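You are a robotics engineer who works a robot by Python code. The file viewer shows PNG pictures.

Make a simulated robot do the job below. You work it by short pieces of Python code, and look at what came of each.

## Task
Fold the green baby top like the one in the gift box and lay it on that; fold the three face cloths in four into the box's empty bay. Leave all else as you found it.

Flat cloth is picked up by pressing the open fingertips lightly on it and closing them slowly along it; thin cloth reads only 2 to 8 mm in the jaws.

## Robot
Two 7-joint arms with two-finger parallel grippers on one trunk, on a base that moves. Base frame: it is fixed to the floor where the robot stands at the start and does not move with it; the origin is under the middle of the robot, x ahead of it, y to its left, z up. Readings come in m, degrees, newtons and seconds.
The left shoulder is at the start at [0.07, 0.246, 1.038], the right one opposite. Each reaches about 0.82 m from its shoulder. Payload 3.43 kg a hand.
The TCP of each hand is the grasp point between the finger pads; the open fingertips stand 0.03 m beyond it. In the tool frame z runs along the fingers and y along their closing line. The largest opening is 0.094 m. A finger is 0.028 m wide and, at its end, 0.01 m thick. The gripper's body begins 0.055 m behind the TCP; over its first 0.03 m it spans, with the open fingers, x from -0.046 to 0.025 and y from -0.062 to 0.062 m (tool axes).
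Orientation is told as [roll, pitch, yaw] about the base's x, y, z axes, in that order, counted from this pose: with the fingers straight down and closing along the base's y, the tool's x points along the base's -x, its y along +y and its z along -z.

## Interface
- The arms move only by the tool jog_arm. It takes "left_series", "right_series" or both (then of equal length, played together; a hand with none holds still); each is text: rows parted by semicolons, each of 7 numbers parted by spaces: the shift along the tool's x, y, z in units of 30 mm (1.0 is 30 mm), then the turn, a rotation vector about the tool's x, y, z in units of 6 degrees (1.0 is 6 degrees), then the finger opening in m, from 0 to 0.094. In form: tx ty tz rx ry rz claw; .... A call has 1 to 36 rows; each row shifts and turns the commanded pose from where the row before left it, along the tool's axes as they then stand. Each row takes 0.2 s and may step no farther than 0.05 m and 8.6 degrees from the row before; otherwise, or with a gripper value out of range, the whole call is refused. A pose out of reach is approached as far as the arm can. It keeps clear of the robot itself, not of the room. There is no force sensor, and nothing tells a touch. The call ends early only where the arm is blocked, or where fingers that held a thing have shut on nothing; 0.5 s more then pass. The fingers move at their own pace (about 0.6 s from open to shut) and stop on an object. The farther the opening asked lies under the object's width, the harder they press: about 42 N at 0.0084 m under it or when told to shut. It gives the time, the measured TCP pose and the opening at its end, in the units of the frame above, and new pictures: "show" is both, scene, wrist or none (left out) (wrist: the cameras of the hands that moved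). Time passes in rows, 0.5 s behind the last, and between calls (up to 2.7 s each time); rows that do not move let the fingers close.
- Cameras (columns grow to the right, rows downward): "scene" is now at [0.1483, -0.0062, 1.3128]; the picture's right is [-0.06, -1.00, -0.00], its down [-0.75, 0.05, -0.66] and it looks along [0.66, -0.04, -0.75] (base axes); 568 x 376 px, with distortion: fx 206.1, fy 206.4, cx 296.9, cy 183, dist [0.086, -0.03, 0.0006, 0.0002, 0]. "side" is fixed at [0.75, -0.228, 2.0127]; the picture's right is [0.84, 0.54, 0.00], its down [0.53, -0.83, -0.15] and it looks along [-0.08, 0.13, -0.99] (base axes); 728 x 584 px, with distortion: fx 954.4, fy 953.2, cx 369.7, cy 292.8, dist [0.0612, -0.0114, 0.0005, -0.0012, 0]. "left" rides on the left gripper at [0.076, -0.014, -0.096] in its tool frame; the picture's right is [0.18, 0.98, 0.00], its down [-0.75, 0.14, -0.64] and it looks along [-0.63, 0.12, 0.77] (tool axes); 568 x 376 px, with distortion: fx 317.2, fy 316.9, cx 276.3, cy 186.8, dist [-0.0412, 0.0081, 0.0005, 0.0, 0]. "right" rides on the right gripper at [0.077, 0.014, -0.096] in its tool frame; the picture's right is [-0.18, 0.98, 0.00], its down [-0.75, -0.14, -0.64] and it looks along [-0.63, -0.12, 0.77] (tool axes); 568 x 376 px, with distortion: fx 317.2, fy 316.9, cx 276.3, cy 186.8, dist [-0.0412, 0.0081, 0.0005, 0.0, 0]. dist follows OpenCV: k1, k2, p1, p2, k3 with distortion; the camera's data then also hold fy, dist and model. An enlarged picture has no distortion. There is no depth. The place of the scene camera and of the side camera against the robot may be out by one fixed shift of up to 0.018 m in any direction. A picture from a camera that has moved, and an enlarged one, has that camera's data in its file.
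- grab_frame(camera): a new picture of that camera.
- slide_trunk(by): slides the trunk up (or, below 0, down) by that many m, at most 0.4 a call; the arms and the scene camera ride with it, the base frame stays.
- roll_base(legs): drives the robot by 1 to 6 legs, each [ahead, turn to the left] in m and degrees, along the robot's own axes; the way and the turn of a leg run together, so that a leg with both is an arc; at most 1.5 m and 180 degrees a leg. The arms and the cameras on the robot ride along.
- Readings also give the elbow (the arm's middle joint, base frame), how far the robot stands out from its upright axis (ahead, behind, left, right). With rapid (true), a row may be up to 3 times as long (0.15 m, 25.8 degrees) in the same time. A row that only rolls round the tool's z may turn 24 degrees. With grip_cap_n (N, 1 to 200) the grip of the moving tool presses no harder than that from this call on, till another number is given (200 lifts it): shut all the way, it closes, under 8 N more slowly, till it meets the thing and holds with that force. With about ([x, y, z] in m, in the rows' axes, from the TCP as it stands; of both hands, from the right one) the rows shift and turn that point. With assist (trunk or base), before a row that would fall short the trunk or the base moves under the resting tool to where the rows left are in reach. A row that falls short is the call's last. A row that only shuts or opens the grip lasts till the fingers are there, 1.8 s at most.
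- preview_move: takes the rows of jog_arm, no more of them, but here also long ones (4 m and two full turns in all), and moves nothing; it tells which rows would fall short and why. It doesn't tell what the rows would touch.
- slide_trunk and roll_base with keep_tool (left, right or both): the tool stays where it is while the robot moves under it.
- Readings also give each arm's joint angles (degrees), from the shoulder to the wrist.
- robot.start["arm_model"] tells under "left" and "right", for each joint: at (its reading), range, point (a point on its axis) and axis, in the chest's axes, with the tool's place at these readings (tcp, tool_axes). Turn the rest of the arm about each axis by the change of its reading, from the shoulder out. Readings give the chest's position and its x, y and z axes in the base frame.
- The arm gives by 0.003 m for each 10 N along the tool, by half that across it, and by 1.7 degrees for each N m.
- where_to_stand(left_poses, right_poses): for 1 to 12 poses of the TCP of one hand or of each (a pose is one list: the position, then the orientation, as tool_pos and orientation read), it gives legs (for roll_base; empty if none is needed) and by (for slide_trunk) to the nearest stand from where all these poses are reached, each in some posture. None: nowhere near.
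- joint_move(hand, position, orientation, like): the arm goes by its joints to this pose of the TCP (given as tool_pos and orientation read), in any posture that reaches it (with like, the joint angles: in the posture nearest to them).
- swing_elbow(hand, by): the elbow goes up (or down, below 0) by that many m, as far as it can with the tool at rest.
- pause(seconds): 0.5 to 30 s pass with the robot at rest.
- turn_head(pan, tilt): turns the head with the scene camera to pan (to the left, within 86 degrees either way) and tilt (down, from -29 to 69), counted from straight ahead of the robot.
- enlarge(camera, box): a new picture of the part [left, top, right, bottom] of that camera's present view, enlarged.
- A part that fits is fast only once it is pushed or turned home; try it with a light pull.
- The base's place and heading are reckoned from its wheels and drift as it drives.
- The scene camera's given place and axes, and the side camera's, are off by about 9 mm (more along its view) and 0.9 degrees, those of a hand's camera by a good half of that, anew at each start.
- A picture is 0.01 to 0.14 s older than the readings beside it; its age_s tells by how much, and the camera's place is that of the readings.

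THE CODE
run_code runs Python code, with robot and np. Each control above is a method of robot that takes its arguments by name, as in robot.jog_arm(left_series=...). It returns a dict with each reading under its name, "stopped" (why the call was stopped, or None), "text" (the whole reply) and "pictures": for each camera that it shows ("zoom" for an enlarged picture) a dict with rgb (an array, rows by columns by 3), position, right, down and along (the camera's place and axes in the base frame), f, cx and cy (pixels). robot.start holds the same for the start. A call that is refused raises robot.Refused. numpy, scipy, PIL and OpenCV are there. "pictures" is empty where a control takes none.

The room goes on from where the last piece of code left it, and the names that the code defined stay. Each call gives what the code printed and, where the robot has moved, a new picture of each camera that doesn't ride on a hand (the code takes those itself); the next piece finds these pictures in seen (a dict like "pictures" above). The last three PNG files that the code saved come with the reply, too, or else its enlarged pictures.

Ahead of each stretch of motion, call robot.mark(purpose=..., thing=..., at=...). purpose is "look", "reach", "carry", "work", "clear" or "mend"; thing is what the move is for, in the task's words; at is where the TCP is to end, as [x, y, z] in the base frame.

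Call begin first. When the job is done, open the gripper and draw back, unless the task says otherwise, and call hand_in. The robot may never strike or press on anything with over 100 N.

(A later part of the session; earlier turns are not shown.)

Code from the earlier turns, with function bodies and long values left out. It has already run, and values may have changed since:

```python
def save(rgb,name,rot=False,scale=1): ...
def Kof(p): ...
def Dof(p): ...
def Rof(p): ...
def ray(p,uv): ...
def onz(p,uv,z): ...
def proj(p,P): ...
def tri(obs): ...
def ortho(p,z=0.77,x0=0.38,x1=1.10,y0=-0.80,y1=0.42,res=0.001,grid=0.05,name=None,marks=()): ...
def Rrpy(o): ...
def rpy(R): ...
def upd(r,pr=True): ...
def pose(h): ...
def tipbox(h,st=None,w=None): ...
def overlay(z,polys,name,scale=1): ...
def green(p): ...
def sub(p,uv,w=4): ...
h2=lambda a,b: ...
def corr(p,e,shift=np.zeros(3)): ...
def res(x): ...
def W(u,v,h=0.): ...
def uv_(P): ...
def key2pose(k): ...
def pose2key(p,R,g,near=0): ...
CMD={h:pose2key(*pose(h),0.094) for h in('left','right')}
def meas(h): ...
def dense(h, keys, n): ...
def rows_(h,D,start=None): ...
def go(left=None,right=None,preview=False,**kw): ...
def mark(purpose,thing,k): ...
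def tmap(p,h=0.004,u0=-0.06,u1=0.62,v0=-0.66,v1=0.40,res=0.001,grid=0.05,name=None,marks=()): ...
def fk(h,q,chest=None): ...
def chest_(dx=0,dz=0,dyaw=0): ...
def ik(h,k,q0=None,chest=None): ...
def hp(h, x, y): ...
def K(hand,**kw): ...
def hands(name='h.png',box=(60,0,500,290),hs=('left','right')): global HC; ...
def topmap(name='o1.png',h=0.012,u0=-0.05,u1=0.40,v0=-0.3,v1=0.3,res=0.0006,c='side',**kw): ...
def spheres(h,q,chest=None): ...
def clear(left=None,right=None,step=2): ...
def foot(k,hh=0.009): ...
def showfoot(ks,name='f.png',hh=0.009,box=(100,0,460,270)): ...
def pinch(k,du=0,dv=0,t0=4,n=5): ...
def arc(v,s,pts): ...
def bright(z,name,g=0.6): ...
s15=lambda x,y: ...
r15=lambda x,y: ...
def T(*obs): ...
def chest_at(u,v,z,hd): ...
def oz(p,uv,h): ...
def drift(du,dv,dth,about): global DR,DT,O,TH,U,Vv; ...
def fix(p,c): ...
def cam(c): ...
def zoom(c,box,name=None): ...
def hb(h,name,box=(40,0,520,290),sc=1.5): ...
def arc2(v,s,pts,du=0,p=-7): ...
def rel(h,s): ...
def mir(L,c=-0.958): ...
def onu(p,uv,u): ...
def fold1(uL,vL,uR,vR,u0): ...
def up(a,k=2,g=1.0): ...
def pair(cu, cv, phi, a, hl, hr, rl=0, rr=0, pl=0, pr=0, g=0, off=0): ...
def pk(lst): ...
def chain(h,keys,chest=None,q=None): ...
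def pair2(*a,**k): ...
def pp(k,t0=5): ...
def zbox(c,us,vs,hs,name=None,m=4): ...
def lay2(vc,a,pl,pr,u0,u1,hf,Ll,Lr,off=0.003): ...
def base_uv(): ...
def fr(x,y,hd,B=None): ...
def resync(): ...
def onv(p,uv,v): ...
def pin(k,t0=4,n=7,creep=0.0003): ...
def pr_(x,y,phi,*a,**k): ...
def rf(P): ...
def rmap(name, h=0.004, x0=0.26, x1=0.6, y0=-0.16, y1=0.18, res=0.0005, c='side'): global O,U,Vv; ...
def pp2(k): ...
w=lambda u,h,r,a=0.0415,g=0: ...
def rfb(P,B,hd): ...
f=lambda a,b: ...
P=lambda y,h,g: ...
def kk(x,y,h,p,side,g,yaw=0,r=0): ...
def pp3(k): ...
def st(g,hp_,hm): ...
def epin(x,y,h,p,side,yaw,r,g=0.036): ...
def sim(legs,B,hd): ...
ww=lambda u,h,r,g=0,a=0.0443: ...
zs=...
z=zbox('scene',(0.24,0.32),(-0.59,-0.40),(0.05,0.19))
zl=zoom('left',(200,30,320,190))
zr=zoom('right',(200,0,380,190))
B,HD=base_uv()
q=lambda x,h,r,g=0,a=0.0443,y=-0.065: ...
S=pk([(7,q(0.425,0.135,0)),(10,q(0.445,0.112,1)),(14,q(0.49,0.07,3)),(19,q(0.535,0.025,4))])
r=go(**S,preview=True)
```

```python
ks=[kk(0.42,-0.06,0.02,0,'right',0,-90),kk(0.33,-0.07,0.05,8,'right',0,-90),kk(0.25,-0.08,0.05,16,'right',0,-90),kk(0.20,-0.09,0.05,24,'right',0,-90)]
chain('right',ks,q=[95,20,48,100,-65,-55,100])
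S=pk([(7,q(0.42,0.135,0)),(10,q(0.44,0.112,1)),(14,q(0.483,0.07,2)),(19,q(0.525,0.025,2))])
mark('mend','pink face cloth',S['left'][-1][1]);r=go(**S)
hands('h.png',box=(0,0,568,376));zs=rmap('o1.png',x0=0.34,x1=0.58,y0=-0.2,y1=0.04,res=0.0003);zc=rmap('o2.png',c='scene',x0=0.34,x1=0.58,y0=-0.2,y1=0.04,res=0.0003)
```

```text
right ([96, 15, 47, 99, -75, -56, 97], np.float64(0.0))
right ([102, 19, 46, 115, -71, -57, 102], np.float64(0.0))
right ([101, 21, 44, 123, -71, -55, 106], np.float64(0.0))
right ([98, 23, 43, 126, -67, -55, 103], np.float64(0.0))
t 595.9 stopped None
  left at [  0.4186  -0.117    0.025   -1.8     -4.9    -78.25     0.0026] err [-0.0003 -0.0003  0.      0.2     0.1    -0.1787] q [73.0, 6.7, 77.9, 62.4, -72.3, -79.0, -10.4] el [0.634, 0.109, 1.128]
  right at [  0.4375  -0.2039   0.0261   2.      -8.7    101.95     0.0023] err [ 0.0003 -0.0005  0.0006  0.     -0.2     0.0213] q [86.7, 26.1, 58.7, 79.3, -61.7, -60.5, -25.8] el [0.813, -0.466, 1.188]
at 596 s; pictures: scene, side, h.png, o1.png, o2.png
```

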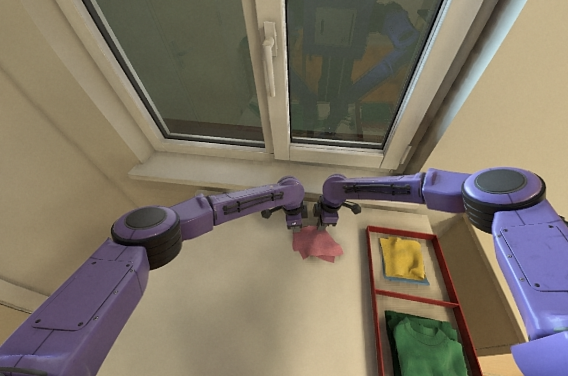

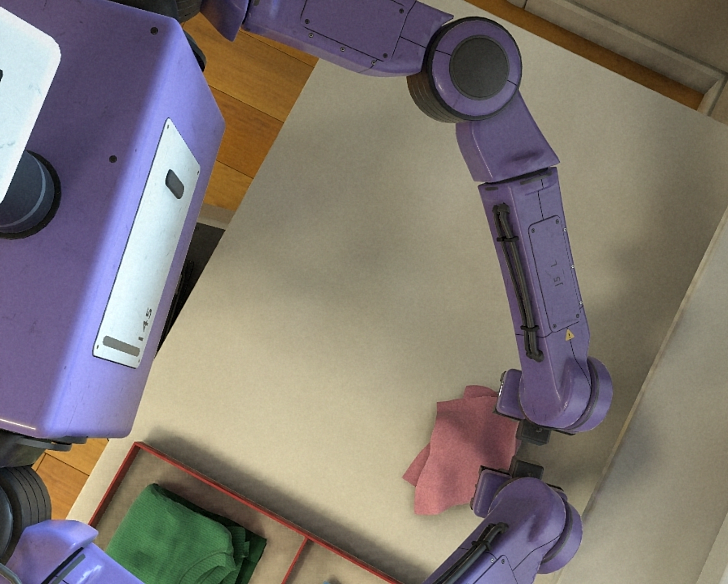

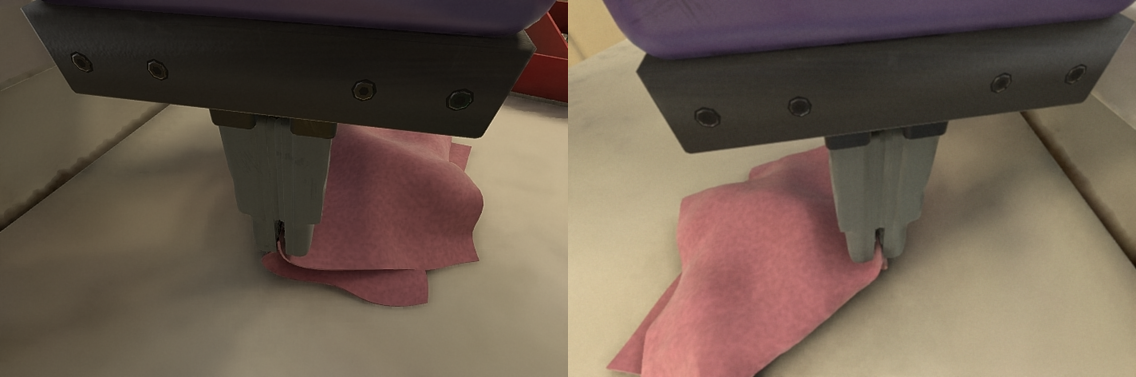

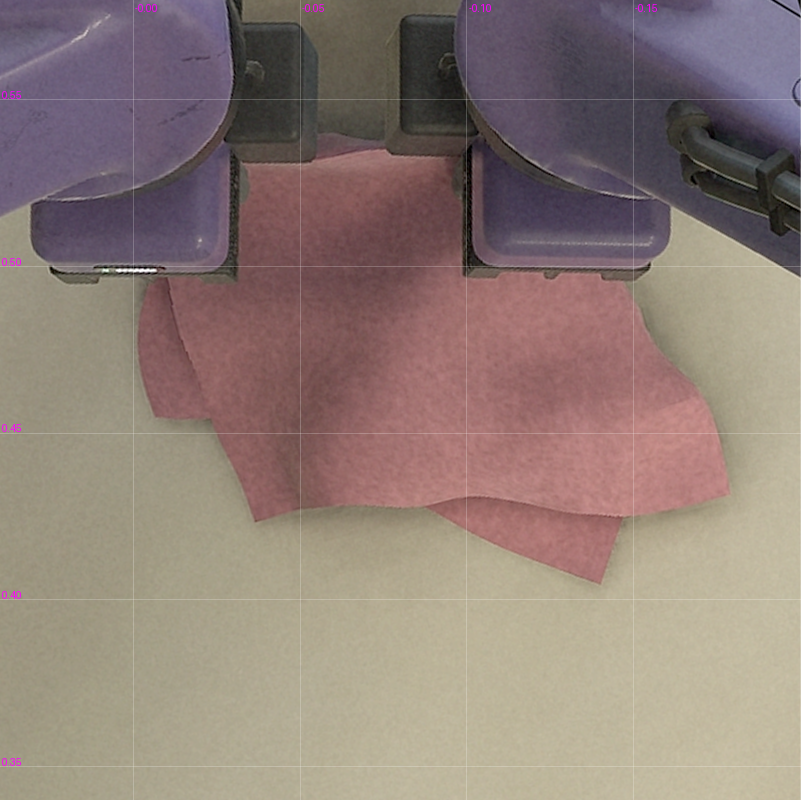

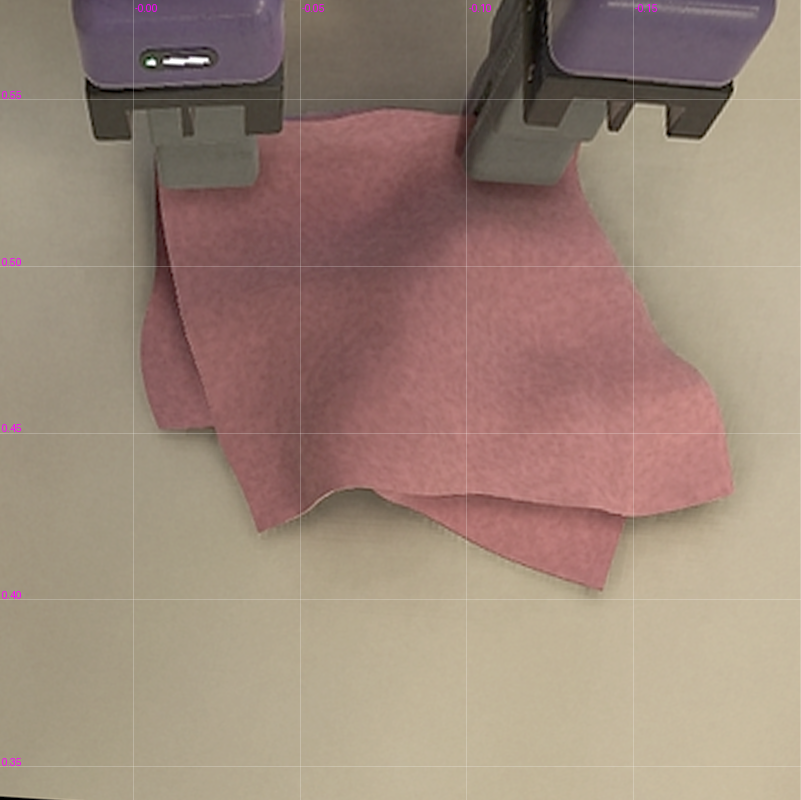

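```python
kR=kk(0.441,-0.056,0.005,0,'right',0.03,-80)
b=kR.copy();b[2]=0.045
S=pk([(3,q(0.526,0.022,2,0.018)),(6,q(0.526,0.05,2,0.018))])
S['left']+=[(11,kk(0.51,0.07,0.085,-2,'left',0.03,-22)),(21,kk(0.52,0.15,0.09,0,'left',0.036,-80))]
S['right']+=[(11,kk(0.49,-0.115,0.075,-4,'right',0.025,-22)),(21,b)]
r=go(**S,preview=True);clear(**S)
if 'every row' in r['text']:
    mark('mend','pink face cloth',kR);r=go(**S)
    showfoot({'right':kR},hh=0.004,box=(120,0,440,212))
```

```text
left max step [0.026 7.411]
right max step [0.012 7.425]
every row is in reach
clearance [-0.019, -0.019, -0.019, 0.006, 0.053, 0.08, 0.1, 0.113, 0.117, 0.112, 0.111]
t 600.7 stopped None
  left at [   0.3788    0.0496    0.0901    0.       -0.2    -158.15      0.0367] err [ 0.0001  0.0003  0.0001  0.     -0.2    -0.0787] q [76.9, 37.3, 84.1, 90.3, -73.6, -91.2, -88.2] el [0.555, 0.238, 1.16]
  right at [ 0.3439 -0.1693  0.0445 -0.1    -0.1    21.95    0.0283] err [-0.0001 -0.0007 -0.0005 -0.1    -0.1     0.0213] q [102.2, 12.0, 43.8, 97.4, -66.5, -53.5, 80.8] el [0.808, -0.4, 1.259]
at 601 s; pictures: scene, side, f.png
```

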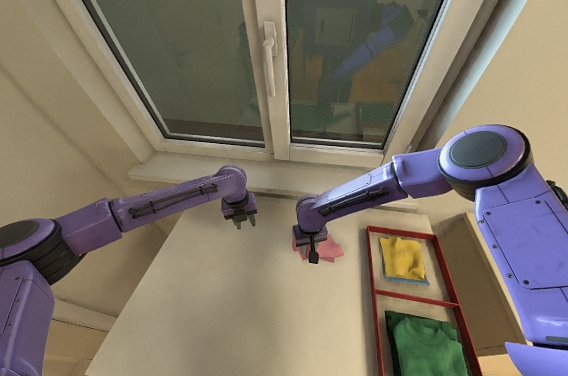

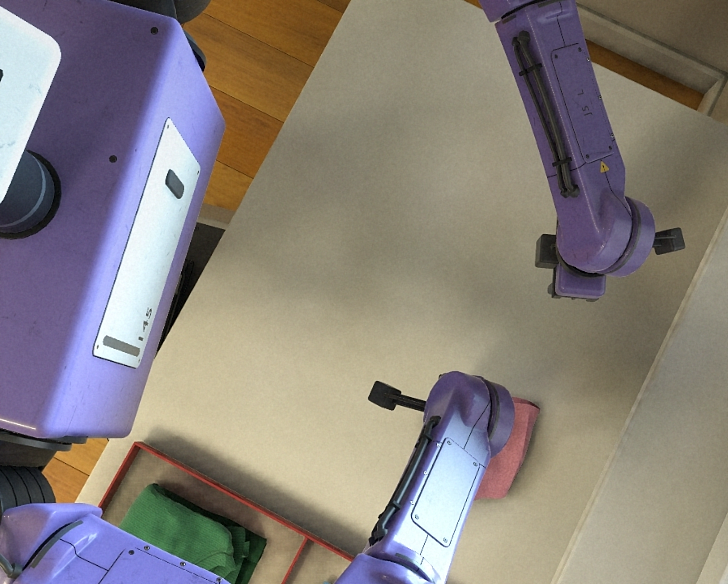

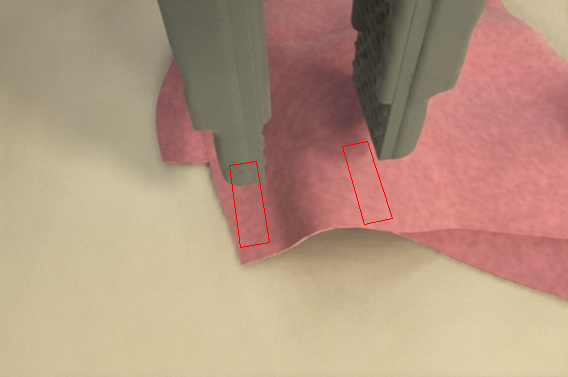

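```python
e2=np.array([0.174,-0.985]);c0=np.array([0.438,-0.0565])
def f2(g,h):
    c=c0+e2*(0.031-max(g,0.003))/2;return kk(c[0],c[1],h,0,'right',g,-80)
S=dict(right=[(3,f2(0.031,0.018)),(6,f2(0.031,0.005)),(7,f2(0.031,0.005)),(12,f2(0.012,0.0052)),(14,f2(0,0.006))])
r=go(**S)
hands('h.png',box=(130,0,430,200),hs=('right',))
```

```text
t 604.1 stopped None
  right at [ 0.3457 -0.1803  0.0103  0.2    -0.3    22.15    0.0031] err [-0.0007  0.0024  0.0043  0.2    -0.3     0.2213] q [98.1, 11.8, 41.5, 94.7, -70.6, -49.7, 79.4] el [0.81, -0.399, 1.237]
at 604 s; pictures: scene, side, h.png
```

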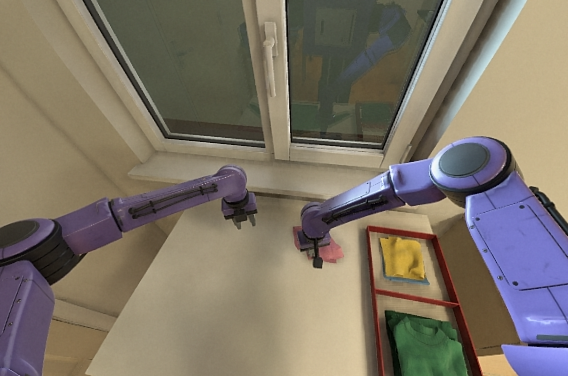

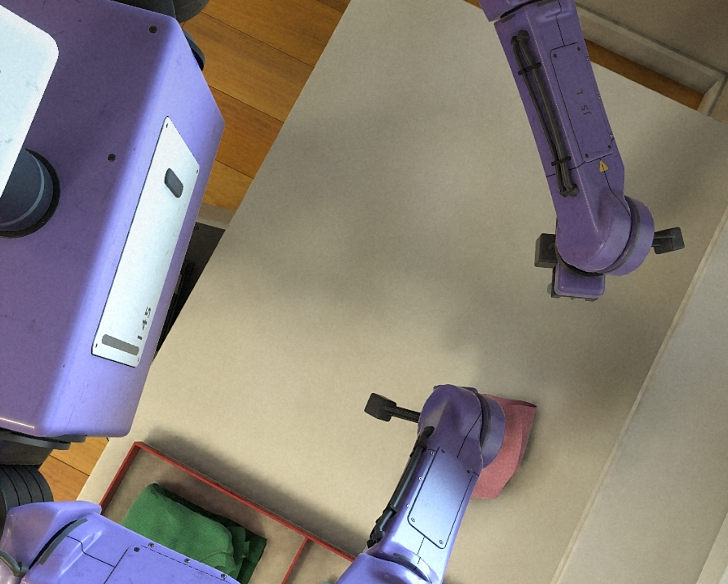

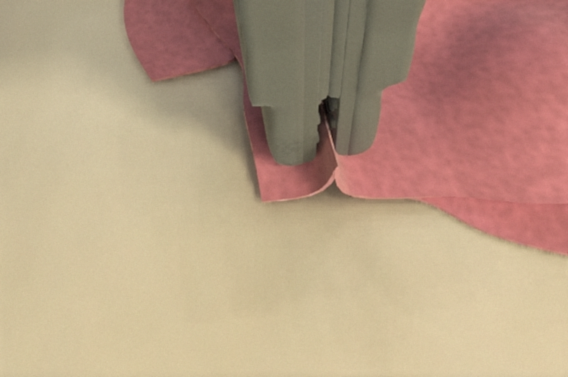

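```python
S=dict(right=[(5,kk(0.45,-0.07,0.08,0,'right',0,-83)),(15,kk(0.505,-0.06,0.30,0,'right',0,-90))])
r=go(**S,preview=True);clear(**S)
if 'every row' in r['text']:
    mark('mend','pink face cloth',S['right'][-1][1]);r=go(**S)
    hands('h.png',box=(0,0,568,376));zs=zbox('scene',(0.3,0.5),(-0.3,-0.05),(0.0,0.3),'o2.png')
```

```text
right max step [0.029 0.895]
every row is in reach
clearance [0.124, 0.115, 0.109, 0.112, 0.105, 0.107, 0.117, 0.12]
t 607.7 stopped None
  right at [ 0.4068 -0.1594  0.3005  0.1    -0.1    11.95    0.003 ] err [-0.0006 -0.0001  0.0005  0.1    -0.1     0.0213] q [126.8, 18.8, 55.5, 92.1, -29.6, -84.9, 81.0] el [0.77, -0.444, 1.374]
at 608 s; pictures: scene, side, h.png, o2.png
```

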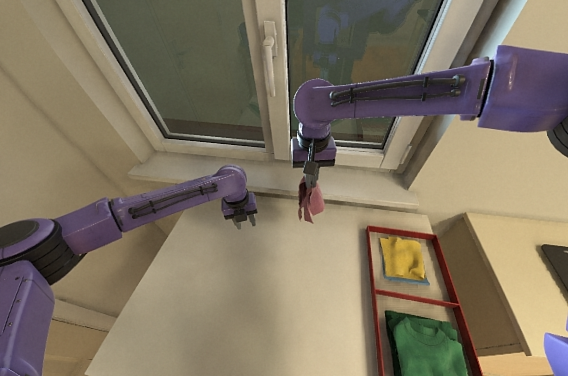

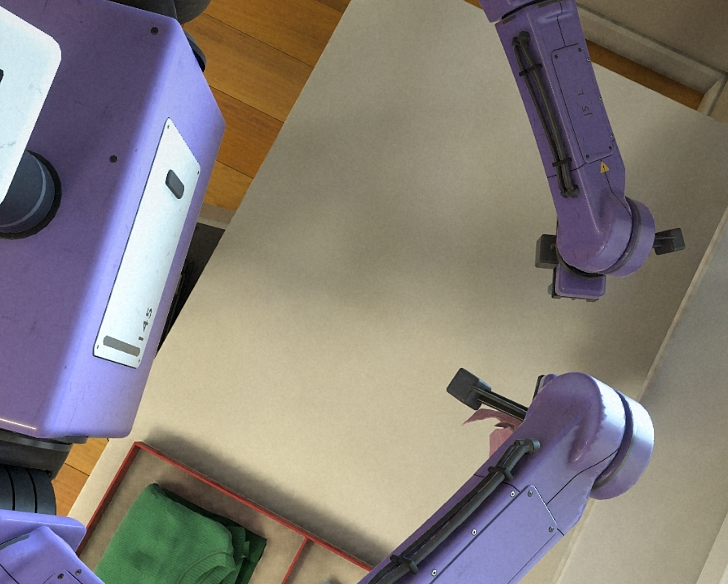

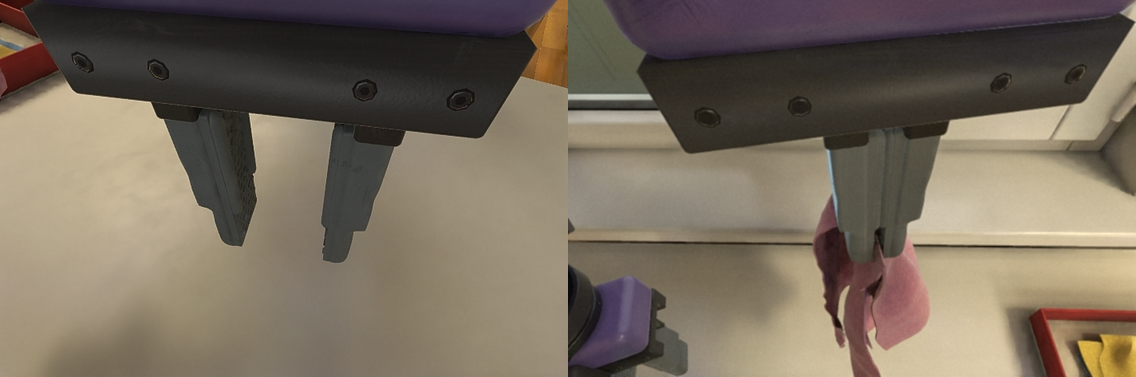

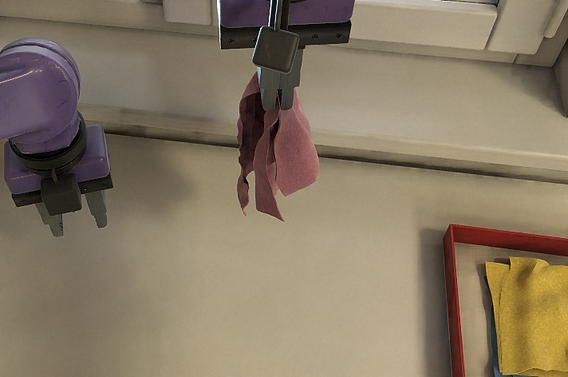

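```python
z=zoom('scene',(275,160,350,235));save(up(z['rgb'],2,0.7),'o2.png');zs2=z
zr=zoom('right',(150,0,380,200));save(up(zr['rgb'],2,0.8)[::-1,::-1],'h.png')
zd=zoom('side',(440,350,600,480));save(up(zd['rgb'],1.2,0.8),'o1.png')
```

```text
at 610 s; pictures: o2.png, h.png, o1.png
```

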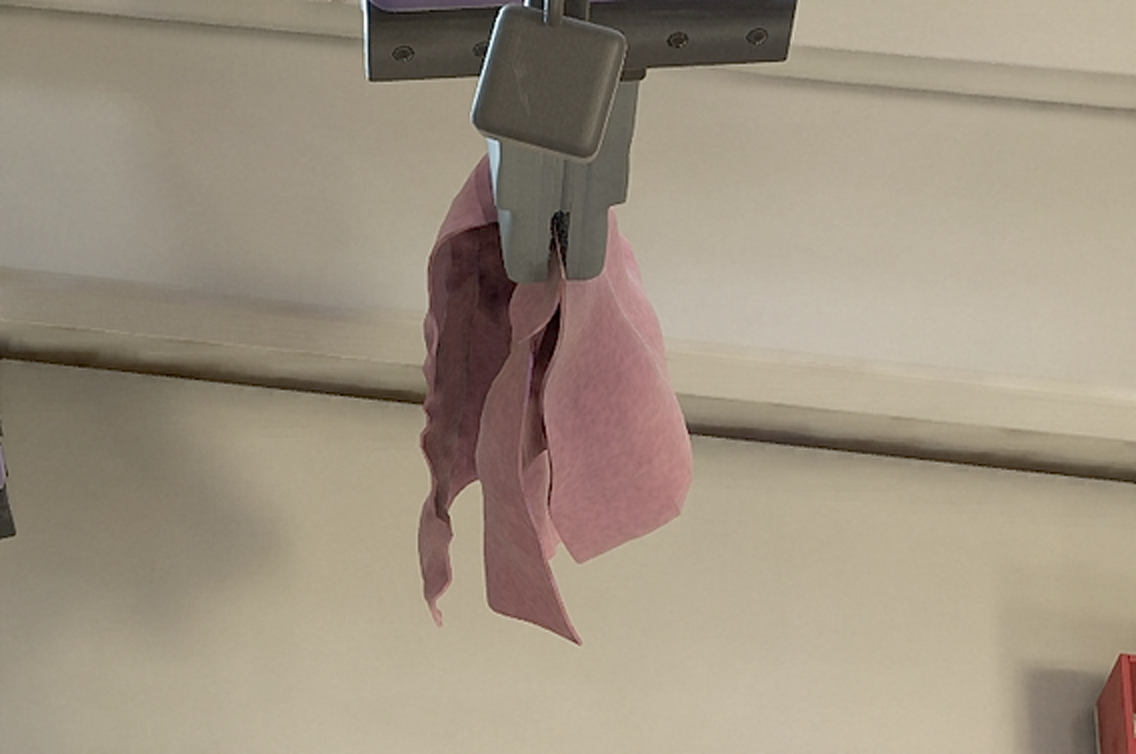

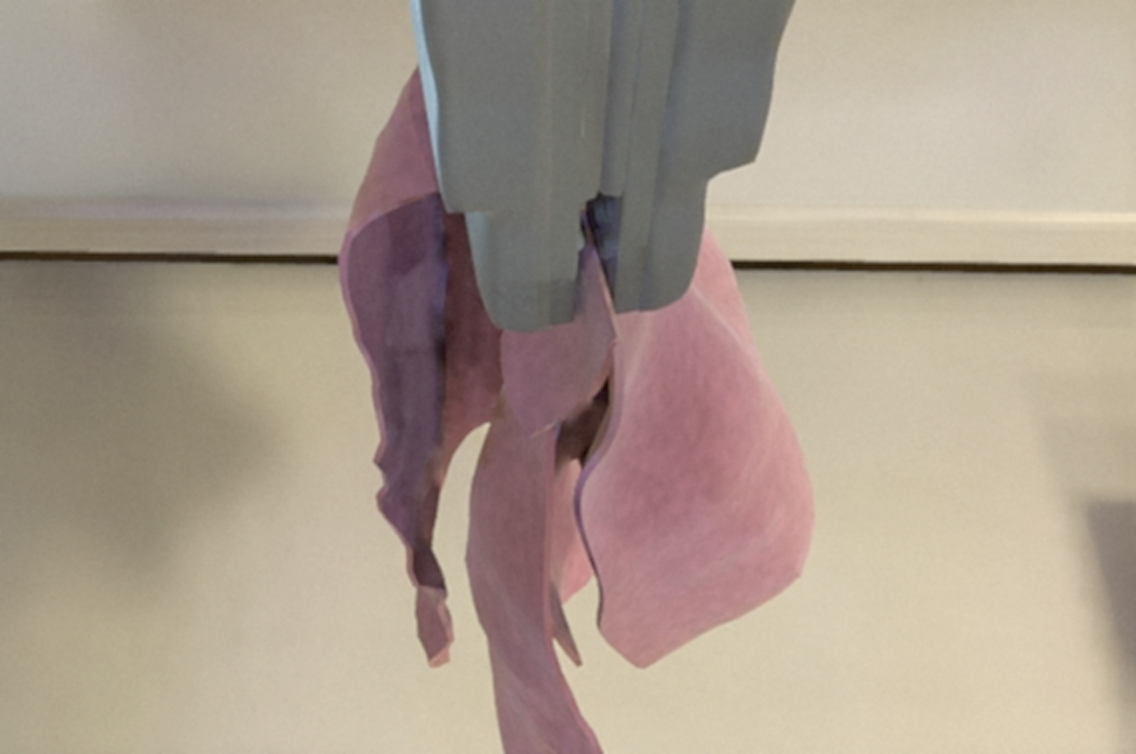

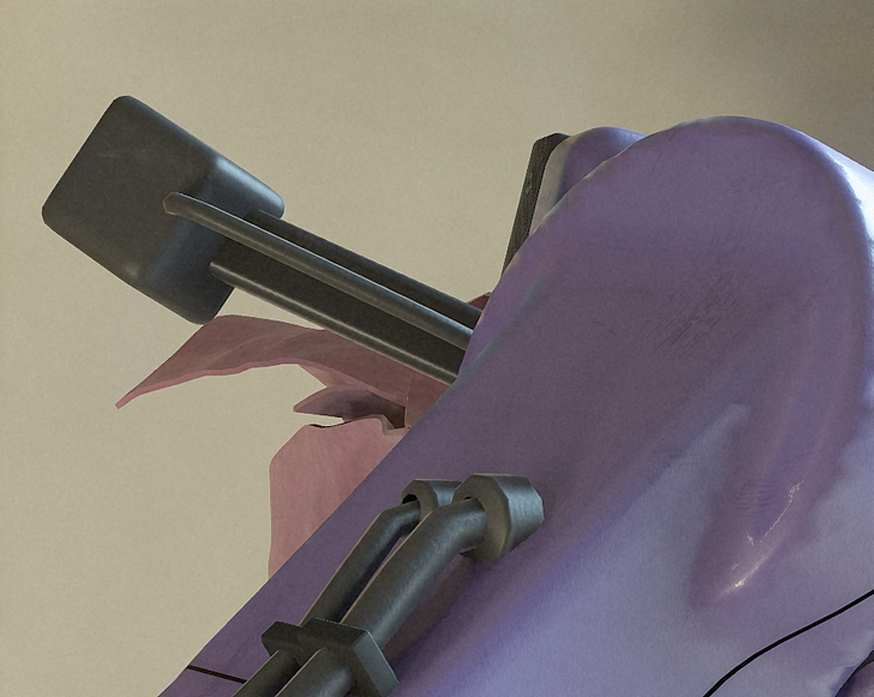

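```python
def hz(z,x,y,k=2):
    H,Wd=z['rgb'].shape[:2];return (Wd-1-x/k,H-1-y/k)
print(zs2['rgb'].shape,zr['rgb'].shape,zd['rgb'].shape)
def tt(*o):
    a,e=T(*o);return rf(a),e
print("D'",tt((zs2,(437/2,625/2)),(zr,hz(zr,440,665))))
print("A",tt((zs2,(580/2,643/2)),(zd,(117/1.2,405/1.2))))
print("A'",tt((zs2,(552/2,558/2)),(zr,hz(zr,580,665))))
print("crease",tt((zs2,(580/2,562/2)),(zr,hz(zr,643,667))))
print("hem mid",tt((zs2,(430/2,255/2)),(zr,hz(zr,343,243))))
print("notch",tt((zs2,(475/2,480/2)),(zr,hz(zr,485,422))))
print("wig",tt((zs2,(421/2,437/2)),(zr,hz(zr,375,462))))
```

```text
(377, 568, 3) (377, 568, 3) (581, 728, 3)
D' (array([ 0.5007, -0.0304,  0.1138]), [0.0005, 0.0005])
A (array([ 0.4418, -0.0647,  0.1993]), [0.0023, 0.0023])
A' (array([ 0.4793, -0.061 ,  0.1839]), [0.0027, 0.0027])
crease (array([ 0.4769, -0.0709,  0.1843]), [0.001, 0.001])
hem mid (array([ 0.5219, -0.0303,  0.2751]), [0.0006, 0.0006])
notch (array([ 0.5619, -0.0496,  0.1062]), [0.0011, 0.0011])
wig (array([ 0.5223, -0.0263,  0.1897]), [0.0014, 0.0014])
at 610 s; pictures: none, as the robot has not moved
```

```python
R=lambda x,y,h,g=0,r=0:kk(x,y,h,0,'right',g,-90,r=r)
S=dict(right=[(9,R(0.375,-0.015,0.205)),(13,R(0.37,-0.055,0.175)),(18,R(0.37,-0.125,0.105)),(24,R(0.37,-0.185,0.03))],
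       left=[(12,kk(0.47,0.19,0.10,0,'left',0.036,-25)),(24,kk(0.41,0.09,0.07,0,'left',0.036,0))])
r=go(**S,preview=True);clear(**S)
if 'every row' in r['text']:
    mark('mend','pink face cloth',S['right'][-1][1]);r=go(**S)
    hands('h.png',box=(0,0,568,376));zs=rmap('o1.png',x0=0.28,x1=0.58,y0=-0.25,y1=0.1,res=0.0004);zc=rmap('o2.png',c='scene',x0=0.28,x1=0.58,y0=-0.25,y1=0.1,res=0.0004)
```

```text
left max step [0.014 5.736]
right max step [0.024 0.   ]
every row is in reach
clearance [0.112, 0.107, 0.11, 0.115, 0.12, 0.14, 0.148, 0.15, 0.147, 0.146, 0.15, 0.152]
t 615.4 stopped None
  left at [  0.2834  -0.0327   0.0699   0.1      0.     -77.95     0.0367] err [-0.0001 -0.0005 -0.0001  0.1     0.      0.1213] q [78.6, 36.1, 74.7, 109.9, -81.6, -86.6, 13.1] el [0.56, 0.235, 1.162]
  right at [ 0.3008 -0.3095  0.0302  0.2    -0.2    11.95    0.003 ] err [-0.0004 -0.0001  0.0002  0.2    -0.2     0.0213] q [111.6, 28.5, 26.6, 119.7, -88.7, -41.0, 95.5] el [0.803, -0.4919, 1.29]
at 615 s; pictures: scene, side, h.png, o1.png, o2.png
```

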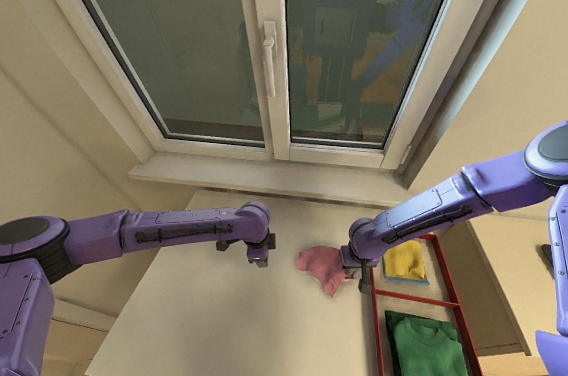

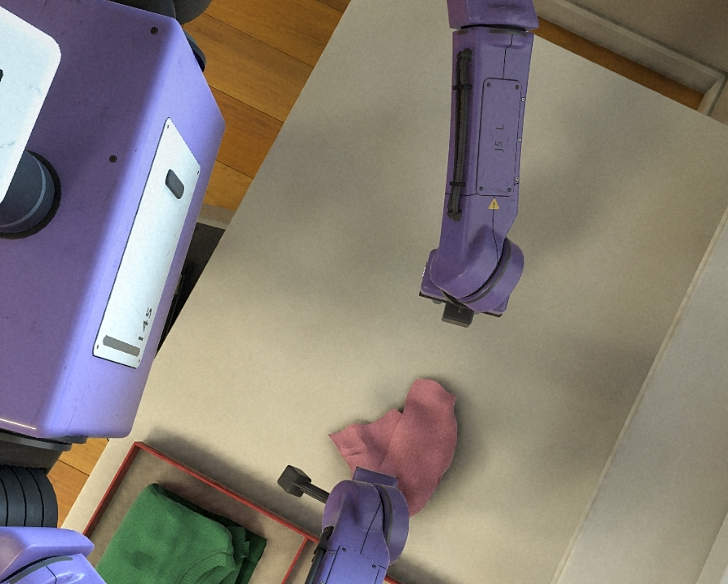

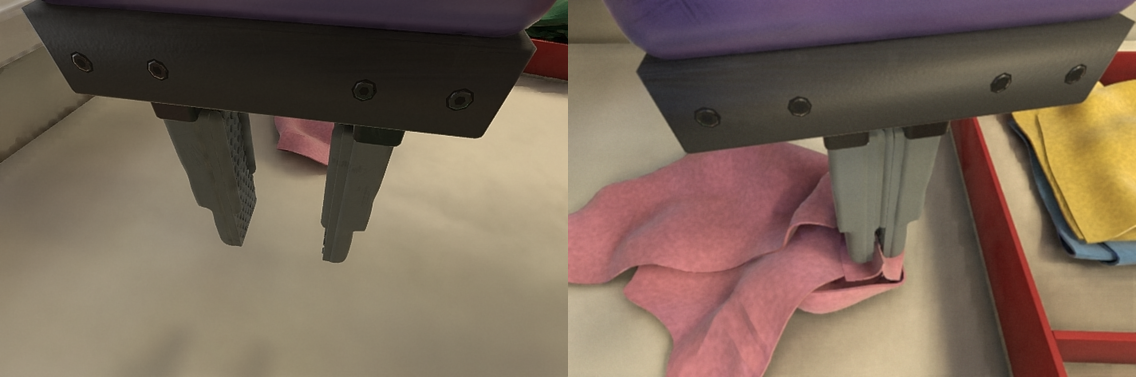

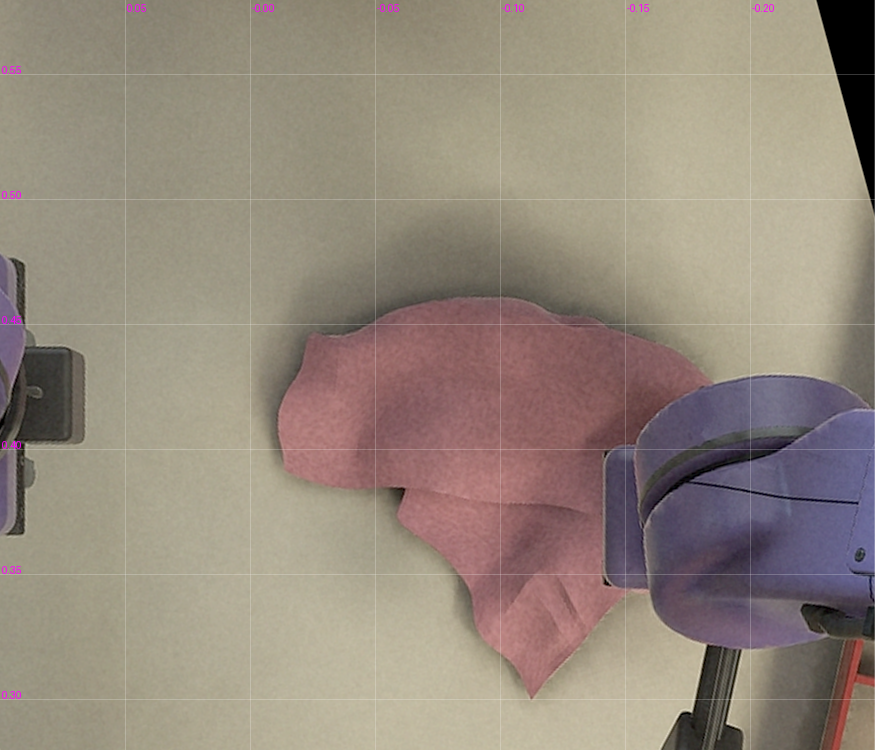

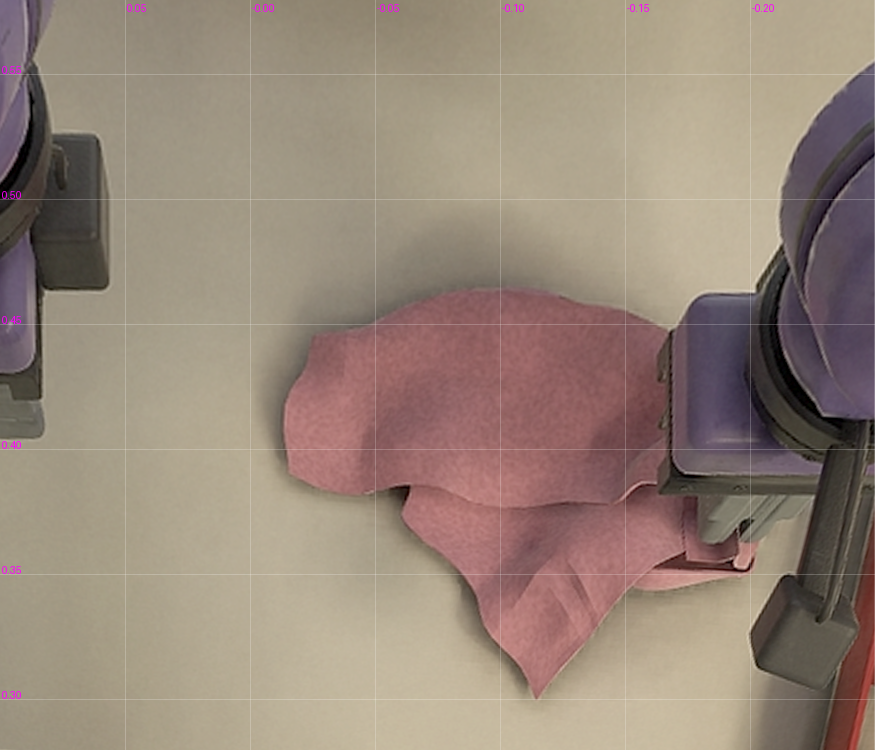

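```python
kR=kk(0.332,-0.121,0.005,0,'right',0.034,-50)
b=kR.copy();b[2]=0.05
S=dict(right=[(3,R(0.37,-0.185,0.028,0.02)),(6,R(0.37,-0.183,0.06,0.02)),(13,b)])
r=go(**S,preview=True);clear(**S)
if 'every row' in r['text']:
    mark('mend','pink face cloth',kR);r=go(**S)
    showfoot({'right':kR},hh=0.004,box=(60,0,500,290));zc=rmap('o2.png',c='scene',x0=0.26,x1=0.5,y0=-0.24,y1=0.02,res=0.0003)
```

```text
right max step [0.015 8.156]
every row is in reach
clearance [0.152, 0.151, 0.146, 0.137, 0.126, 0.106, 0.101]
t 619.1 stopped None
  right at [ 0.2503 -0.2553  0.0502 -0.3     0.1    52.15    0.0341] err [-0.0005 -0.0006  0.0002 -0.3     0.1     0.2213] q [111.3, 19.8, 33.7, 124.8, -89.4, -45.9, 71.7] el [0.804, -0.445, 1.298]
at 619 s; pictures: scene, side, f.png, o2.png
```

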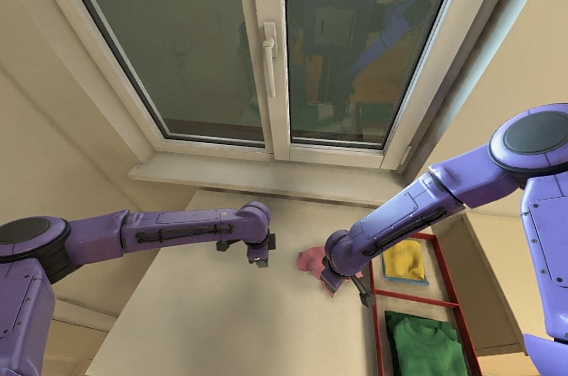

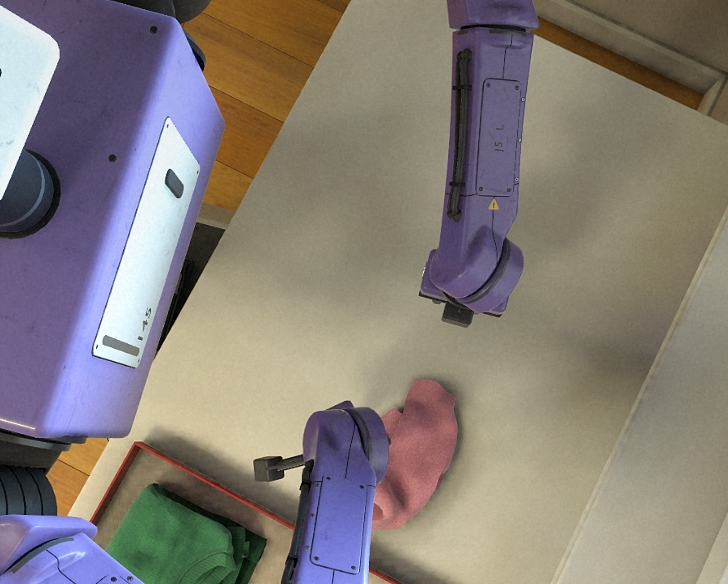

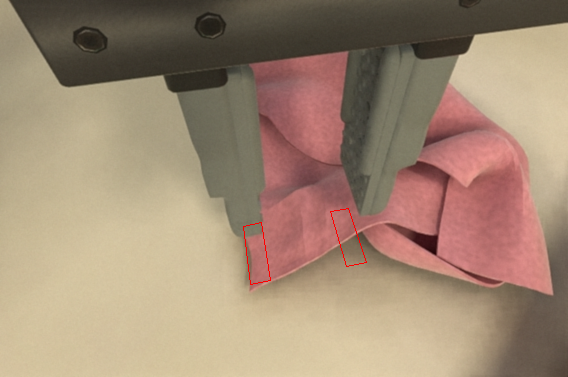

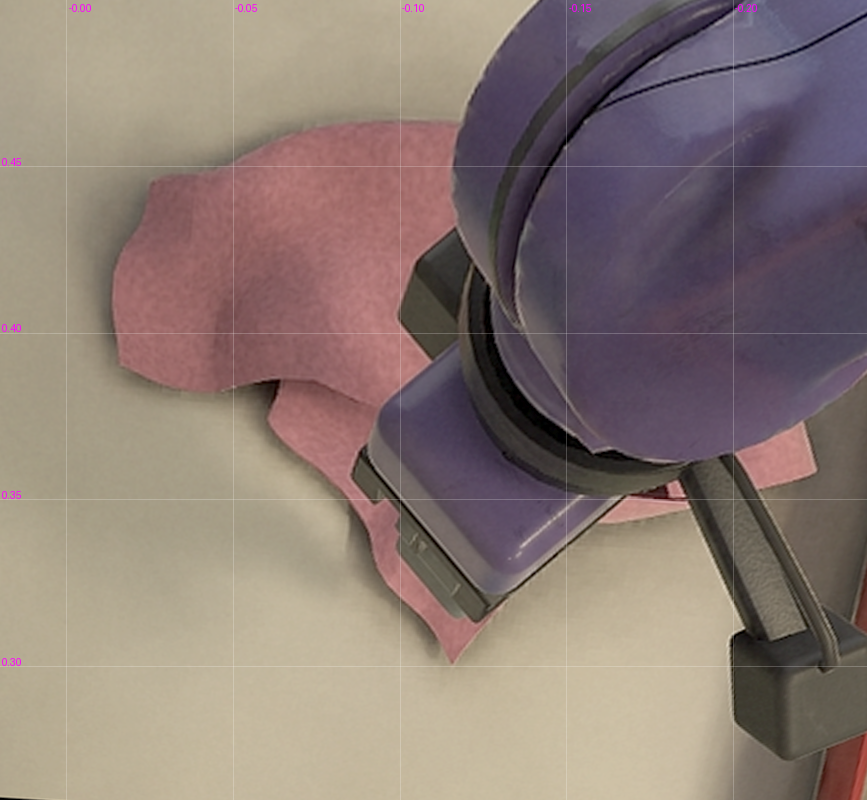

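```python
e3=np.array([np.cos(np.radians(-50)),np.sin(np.radians(-50))]);print(e3)
c0=np.array([0.332,-0.121])
F=lambda s,h,g:kk(*(c0+e3*s),h,0,'right',g,-50)
S=dict(right=[(3,F(0.0,0.024,0.031)),(7,F(-0.007,0.005,0.031))])
r=go(**S)
hands('h.png',box=(130,0,430,200),hs=('right',))
```

```text
[ 0.6428 -0.766 ]
t 620.8 stopped None
  right at [ 0.2461 -0.2511  0.0075 -0.6     0.     52.05    0.0312] err [ 0.0008 -0.0007  0.0025 -0.6     0.      0.1213] q [103.9, 15.9, 32.4, 119.4, -96.6, -43.9, 76.5] el [0.811, -0.424, 1.264]
at 621 s; pictures: scene, side, h.png
```

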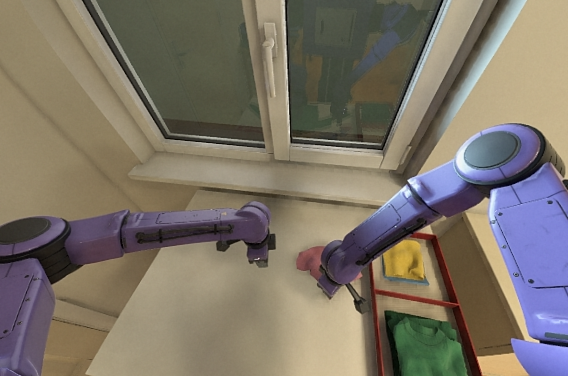

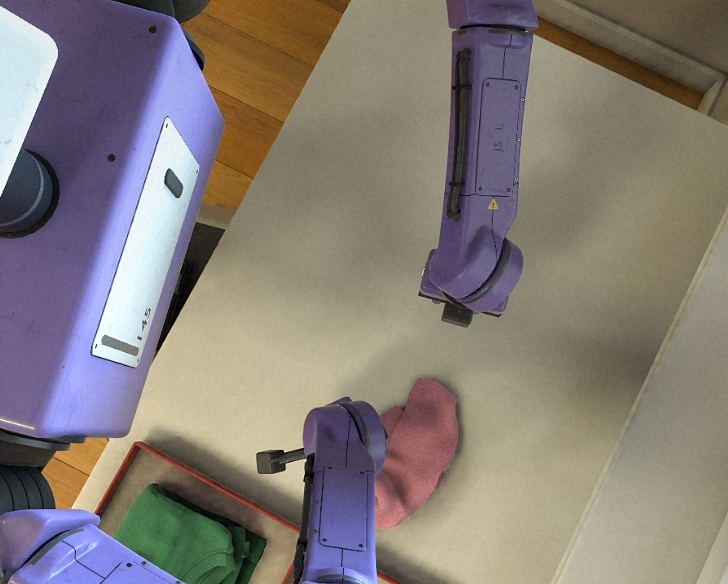

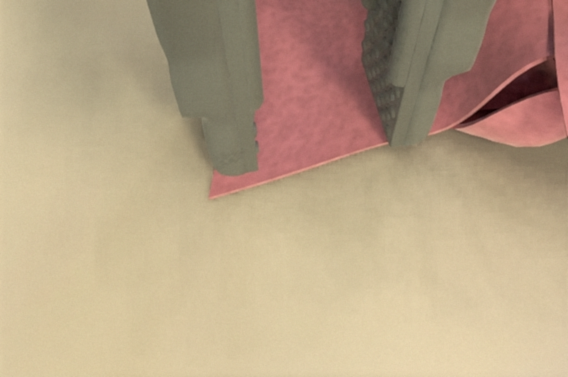

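```python
k=CMD['right'].copy();k[2]=0.0056
S=dict(right=pin(k,1,6));r=go(**S)
hands('h.png',box=(130,0,430,200),hs=('right',))
```

```text
t 624.7 stopped None
  right at [ 0.2455 -0.251   0.0079 -0.2     0.1    51.95    0.    ] err [ 0.0002 -0.0006  0.0013 -0.2     0.1     0.0213] q [104.3, 16.7, 32.9, 119.9, -95.8, -44.2, 75.8] el [0.811, -0.428, 1.263]
at 625 s; pictures: scene, side, h.png
```

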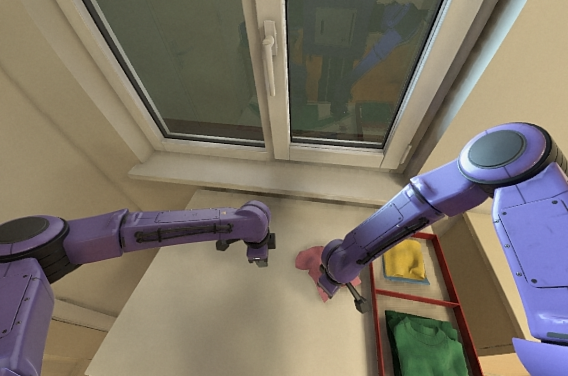

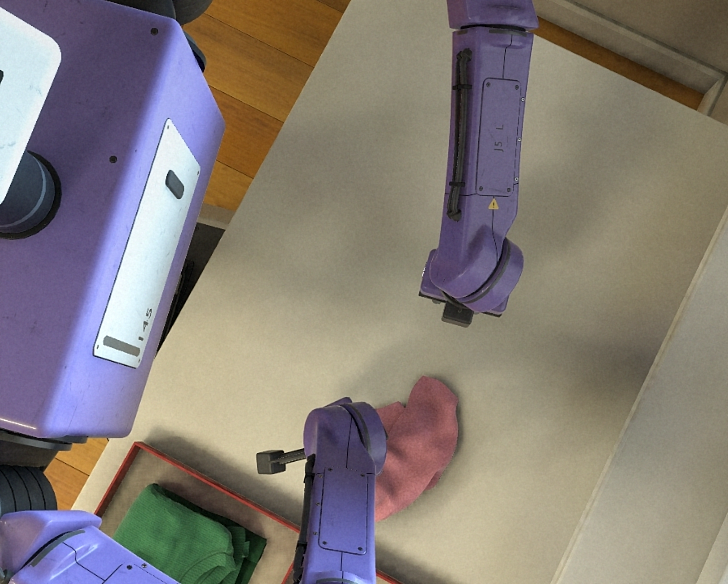

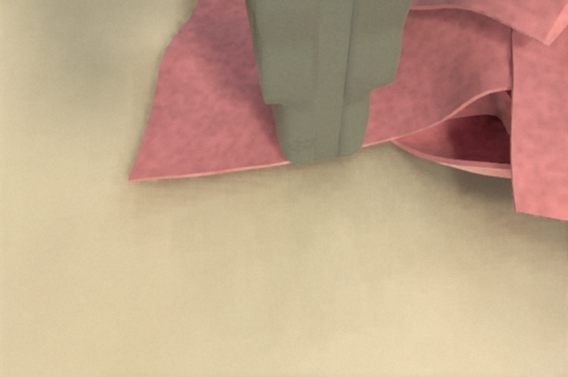

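```python
print(rf(oz(HC['right'],hp('right',129,180),0.002)),rf(oz(HC['right'],hp('right',160,60),0.002)),rf(oz(HC['right'],hp('right',390,143),0.003)))
A=rf(oz(HC['right'],hp('right',129,180),0.002));sA=(A-c0)@e3;print(sA)
n3=np.array([0.766,0.643]);print((A-c0)@n3)
body=c0+e3*(sA+0.052)+n3*0.003
def G(g,hs,hb):
    s=max(g,0.003)+0.01;c=body-e3*s/2
    return kk(c[0],c[1],(hs+hb)/2,0,'right',g,-50,r=-min(5,np.degrees((hb-hs)/s)))
S=dict(right=[(2,K('right',h=0.02)),(5,G(0.036,0.02,0.022))])
r=go(**S);showfoot({'right':G(0.036,0.005,0.007)},hh=0.003,box=(130,0,430,200))
```

```text
[ 0.2913 -0.0847] [ 0.324 -0.069] [ 0.3308 -0.1361]
-0.053968868999461066
-0.007835300000000012
t 626.2 stopped None
  right at [ 0.2331 -0.2374  0.0213 -2.5     0.     51.95    0.0357] err [ 0.0001 -0.0005  0.0003 -0.0089  0.      0.0213] q [106.2, 12.5, 34.8, 122.1, -94.9, -47.4, 82.6] el [0.806, -0.407, 1.273]
at 626 s; pictures: scene, side, f.png
```

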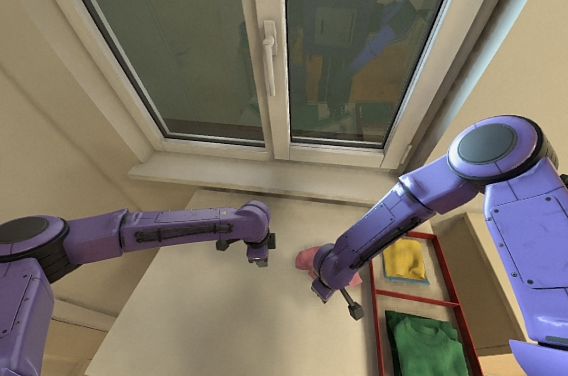

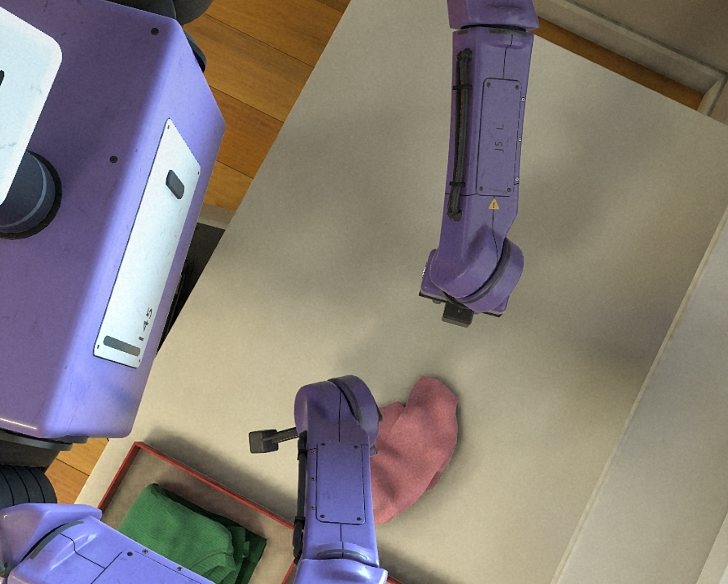

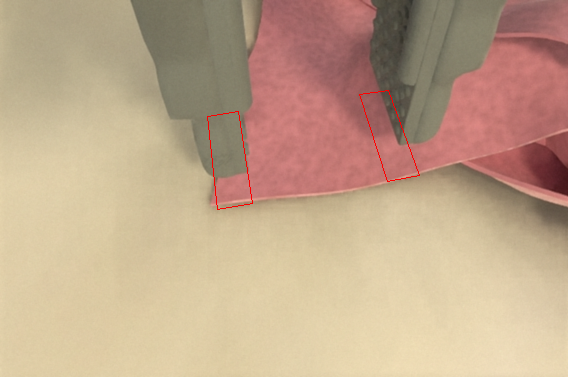

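```python
e3=np.array([np.cos(np.radians(-57)),np.sin(np.radians(-57))]);n3=np.array([-e3[1],e3[0]])
body=A+e3*0.055+n3*0.0155
def G(g,hs,hb):
    s=max(g,0.003)+0.01;c=body-e3*s/2
    return kk(c[0],c[1],(hs+hb)/2,0,'right',g,-57,r=-min(5,np.degrees((hb-hs)/s)))
S=dict(right=[(2,G(0.038,0.014,0.0158)),(4,G(0.038,0.0046,0.0064)),(5,G(0.038,0.0046,0.0064)),(12,G(0.012,0.0048,0.0064)),(14,G(0,0.006,0.007))])
r=go(**S)
hands('h.png',box=(130,0,430,200),hs=('right',))
```

```text
t 629.4 stopped None
  right at [ 0.2479 -0.2504  0.0077 -4.4    -0.2    45.05    0.0023] err [-0.0007  0.0006  0.0012  0.0074 -0.2     0.1213] q [103.7, 13.2, 33.0, 119.3, -97.0, -48.1, 88.8] el [0.809, -0.41, 1.264]
at 629 s; pictures: scene, side, h.png
```

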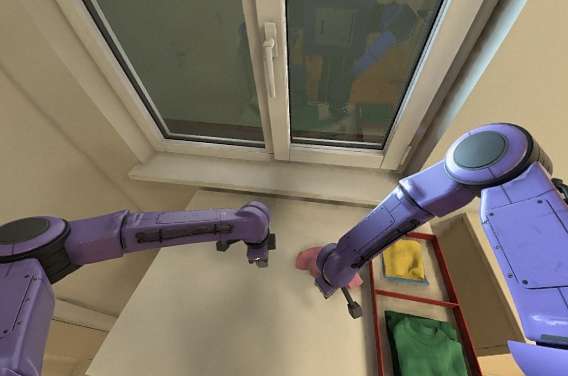

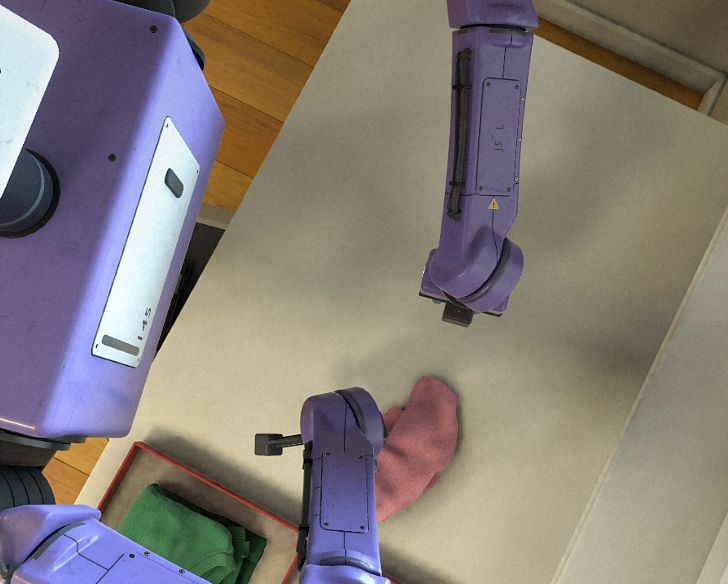

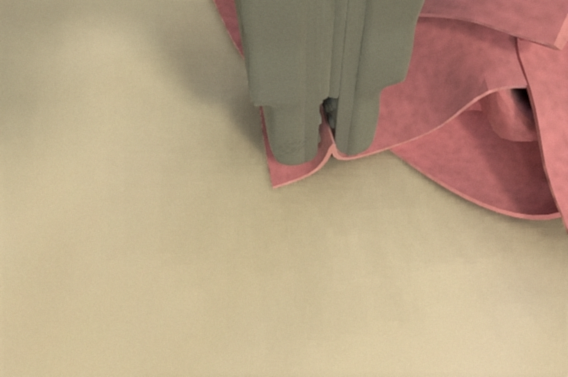

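```python
S=dict(right=[(6,kk(0.35,-0.10,0.11,0,'right',0,-48)),(13,kk(0.44,-0.03,0.28,0,'right',0,-22)),(21,kk(0.55,0.06,0.375,0,'right',0,0))],left=[(12,kk(0.38,0.27,0.09,0,'left',0.038,0))])
r=go(**S,preview=True);clear(**S)
if 'every row' in r['text']:
    mark('mend','pink face cloth',S['right'][-1][1]);r=go(**S)
    hands('h.png',box=(0,0,568,376));zs=zbox('scene',(0.3,0.52),(-0.15,0.1),(0.0,0.38),'o2.png')
```

```text
left max step [0.021 0.   ]
right max step [0.033 4.259]
every row is in reach
clearance [0.116, 0.135, 0.167, 0.198, 0.213, 0.213, 0.206, 0.206, 0.212, 0.214, 0.215]
t 634.2 stopped None
  left at [  0.2174   0.1381   0.0903   0.1     -0.1    -77.95     0.0367] err [ 0.0004  0.0003  0.0003  0.1    -0.1     0.1213] q [80.9, 72.5, 73.2, 125.1, -83.3, -84.2, -9.7] el [0.396, 0.309, 1.192]
  right at [  0.4261  -0.0325   0.3754  -0.1      0.2    101.65     0.0023] err [-0.0005  0.      0.0004 -0.1     0.2    -0.2787] q [117.8, -5.6, 69.2, 52.3, -19.0, -109.8, -1.6] el [0.752, -0.317, 1.343]
at 635 s; pictures: scene, side, h.png, o2.png
```

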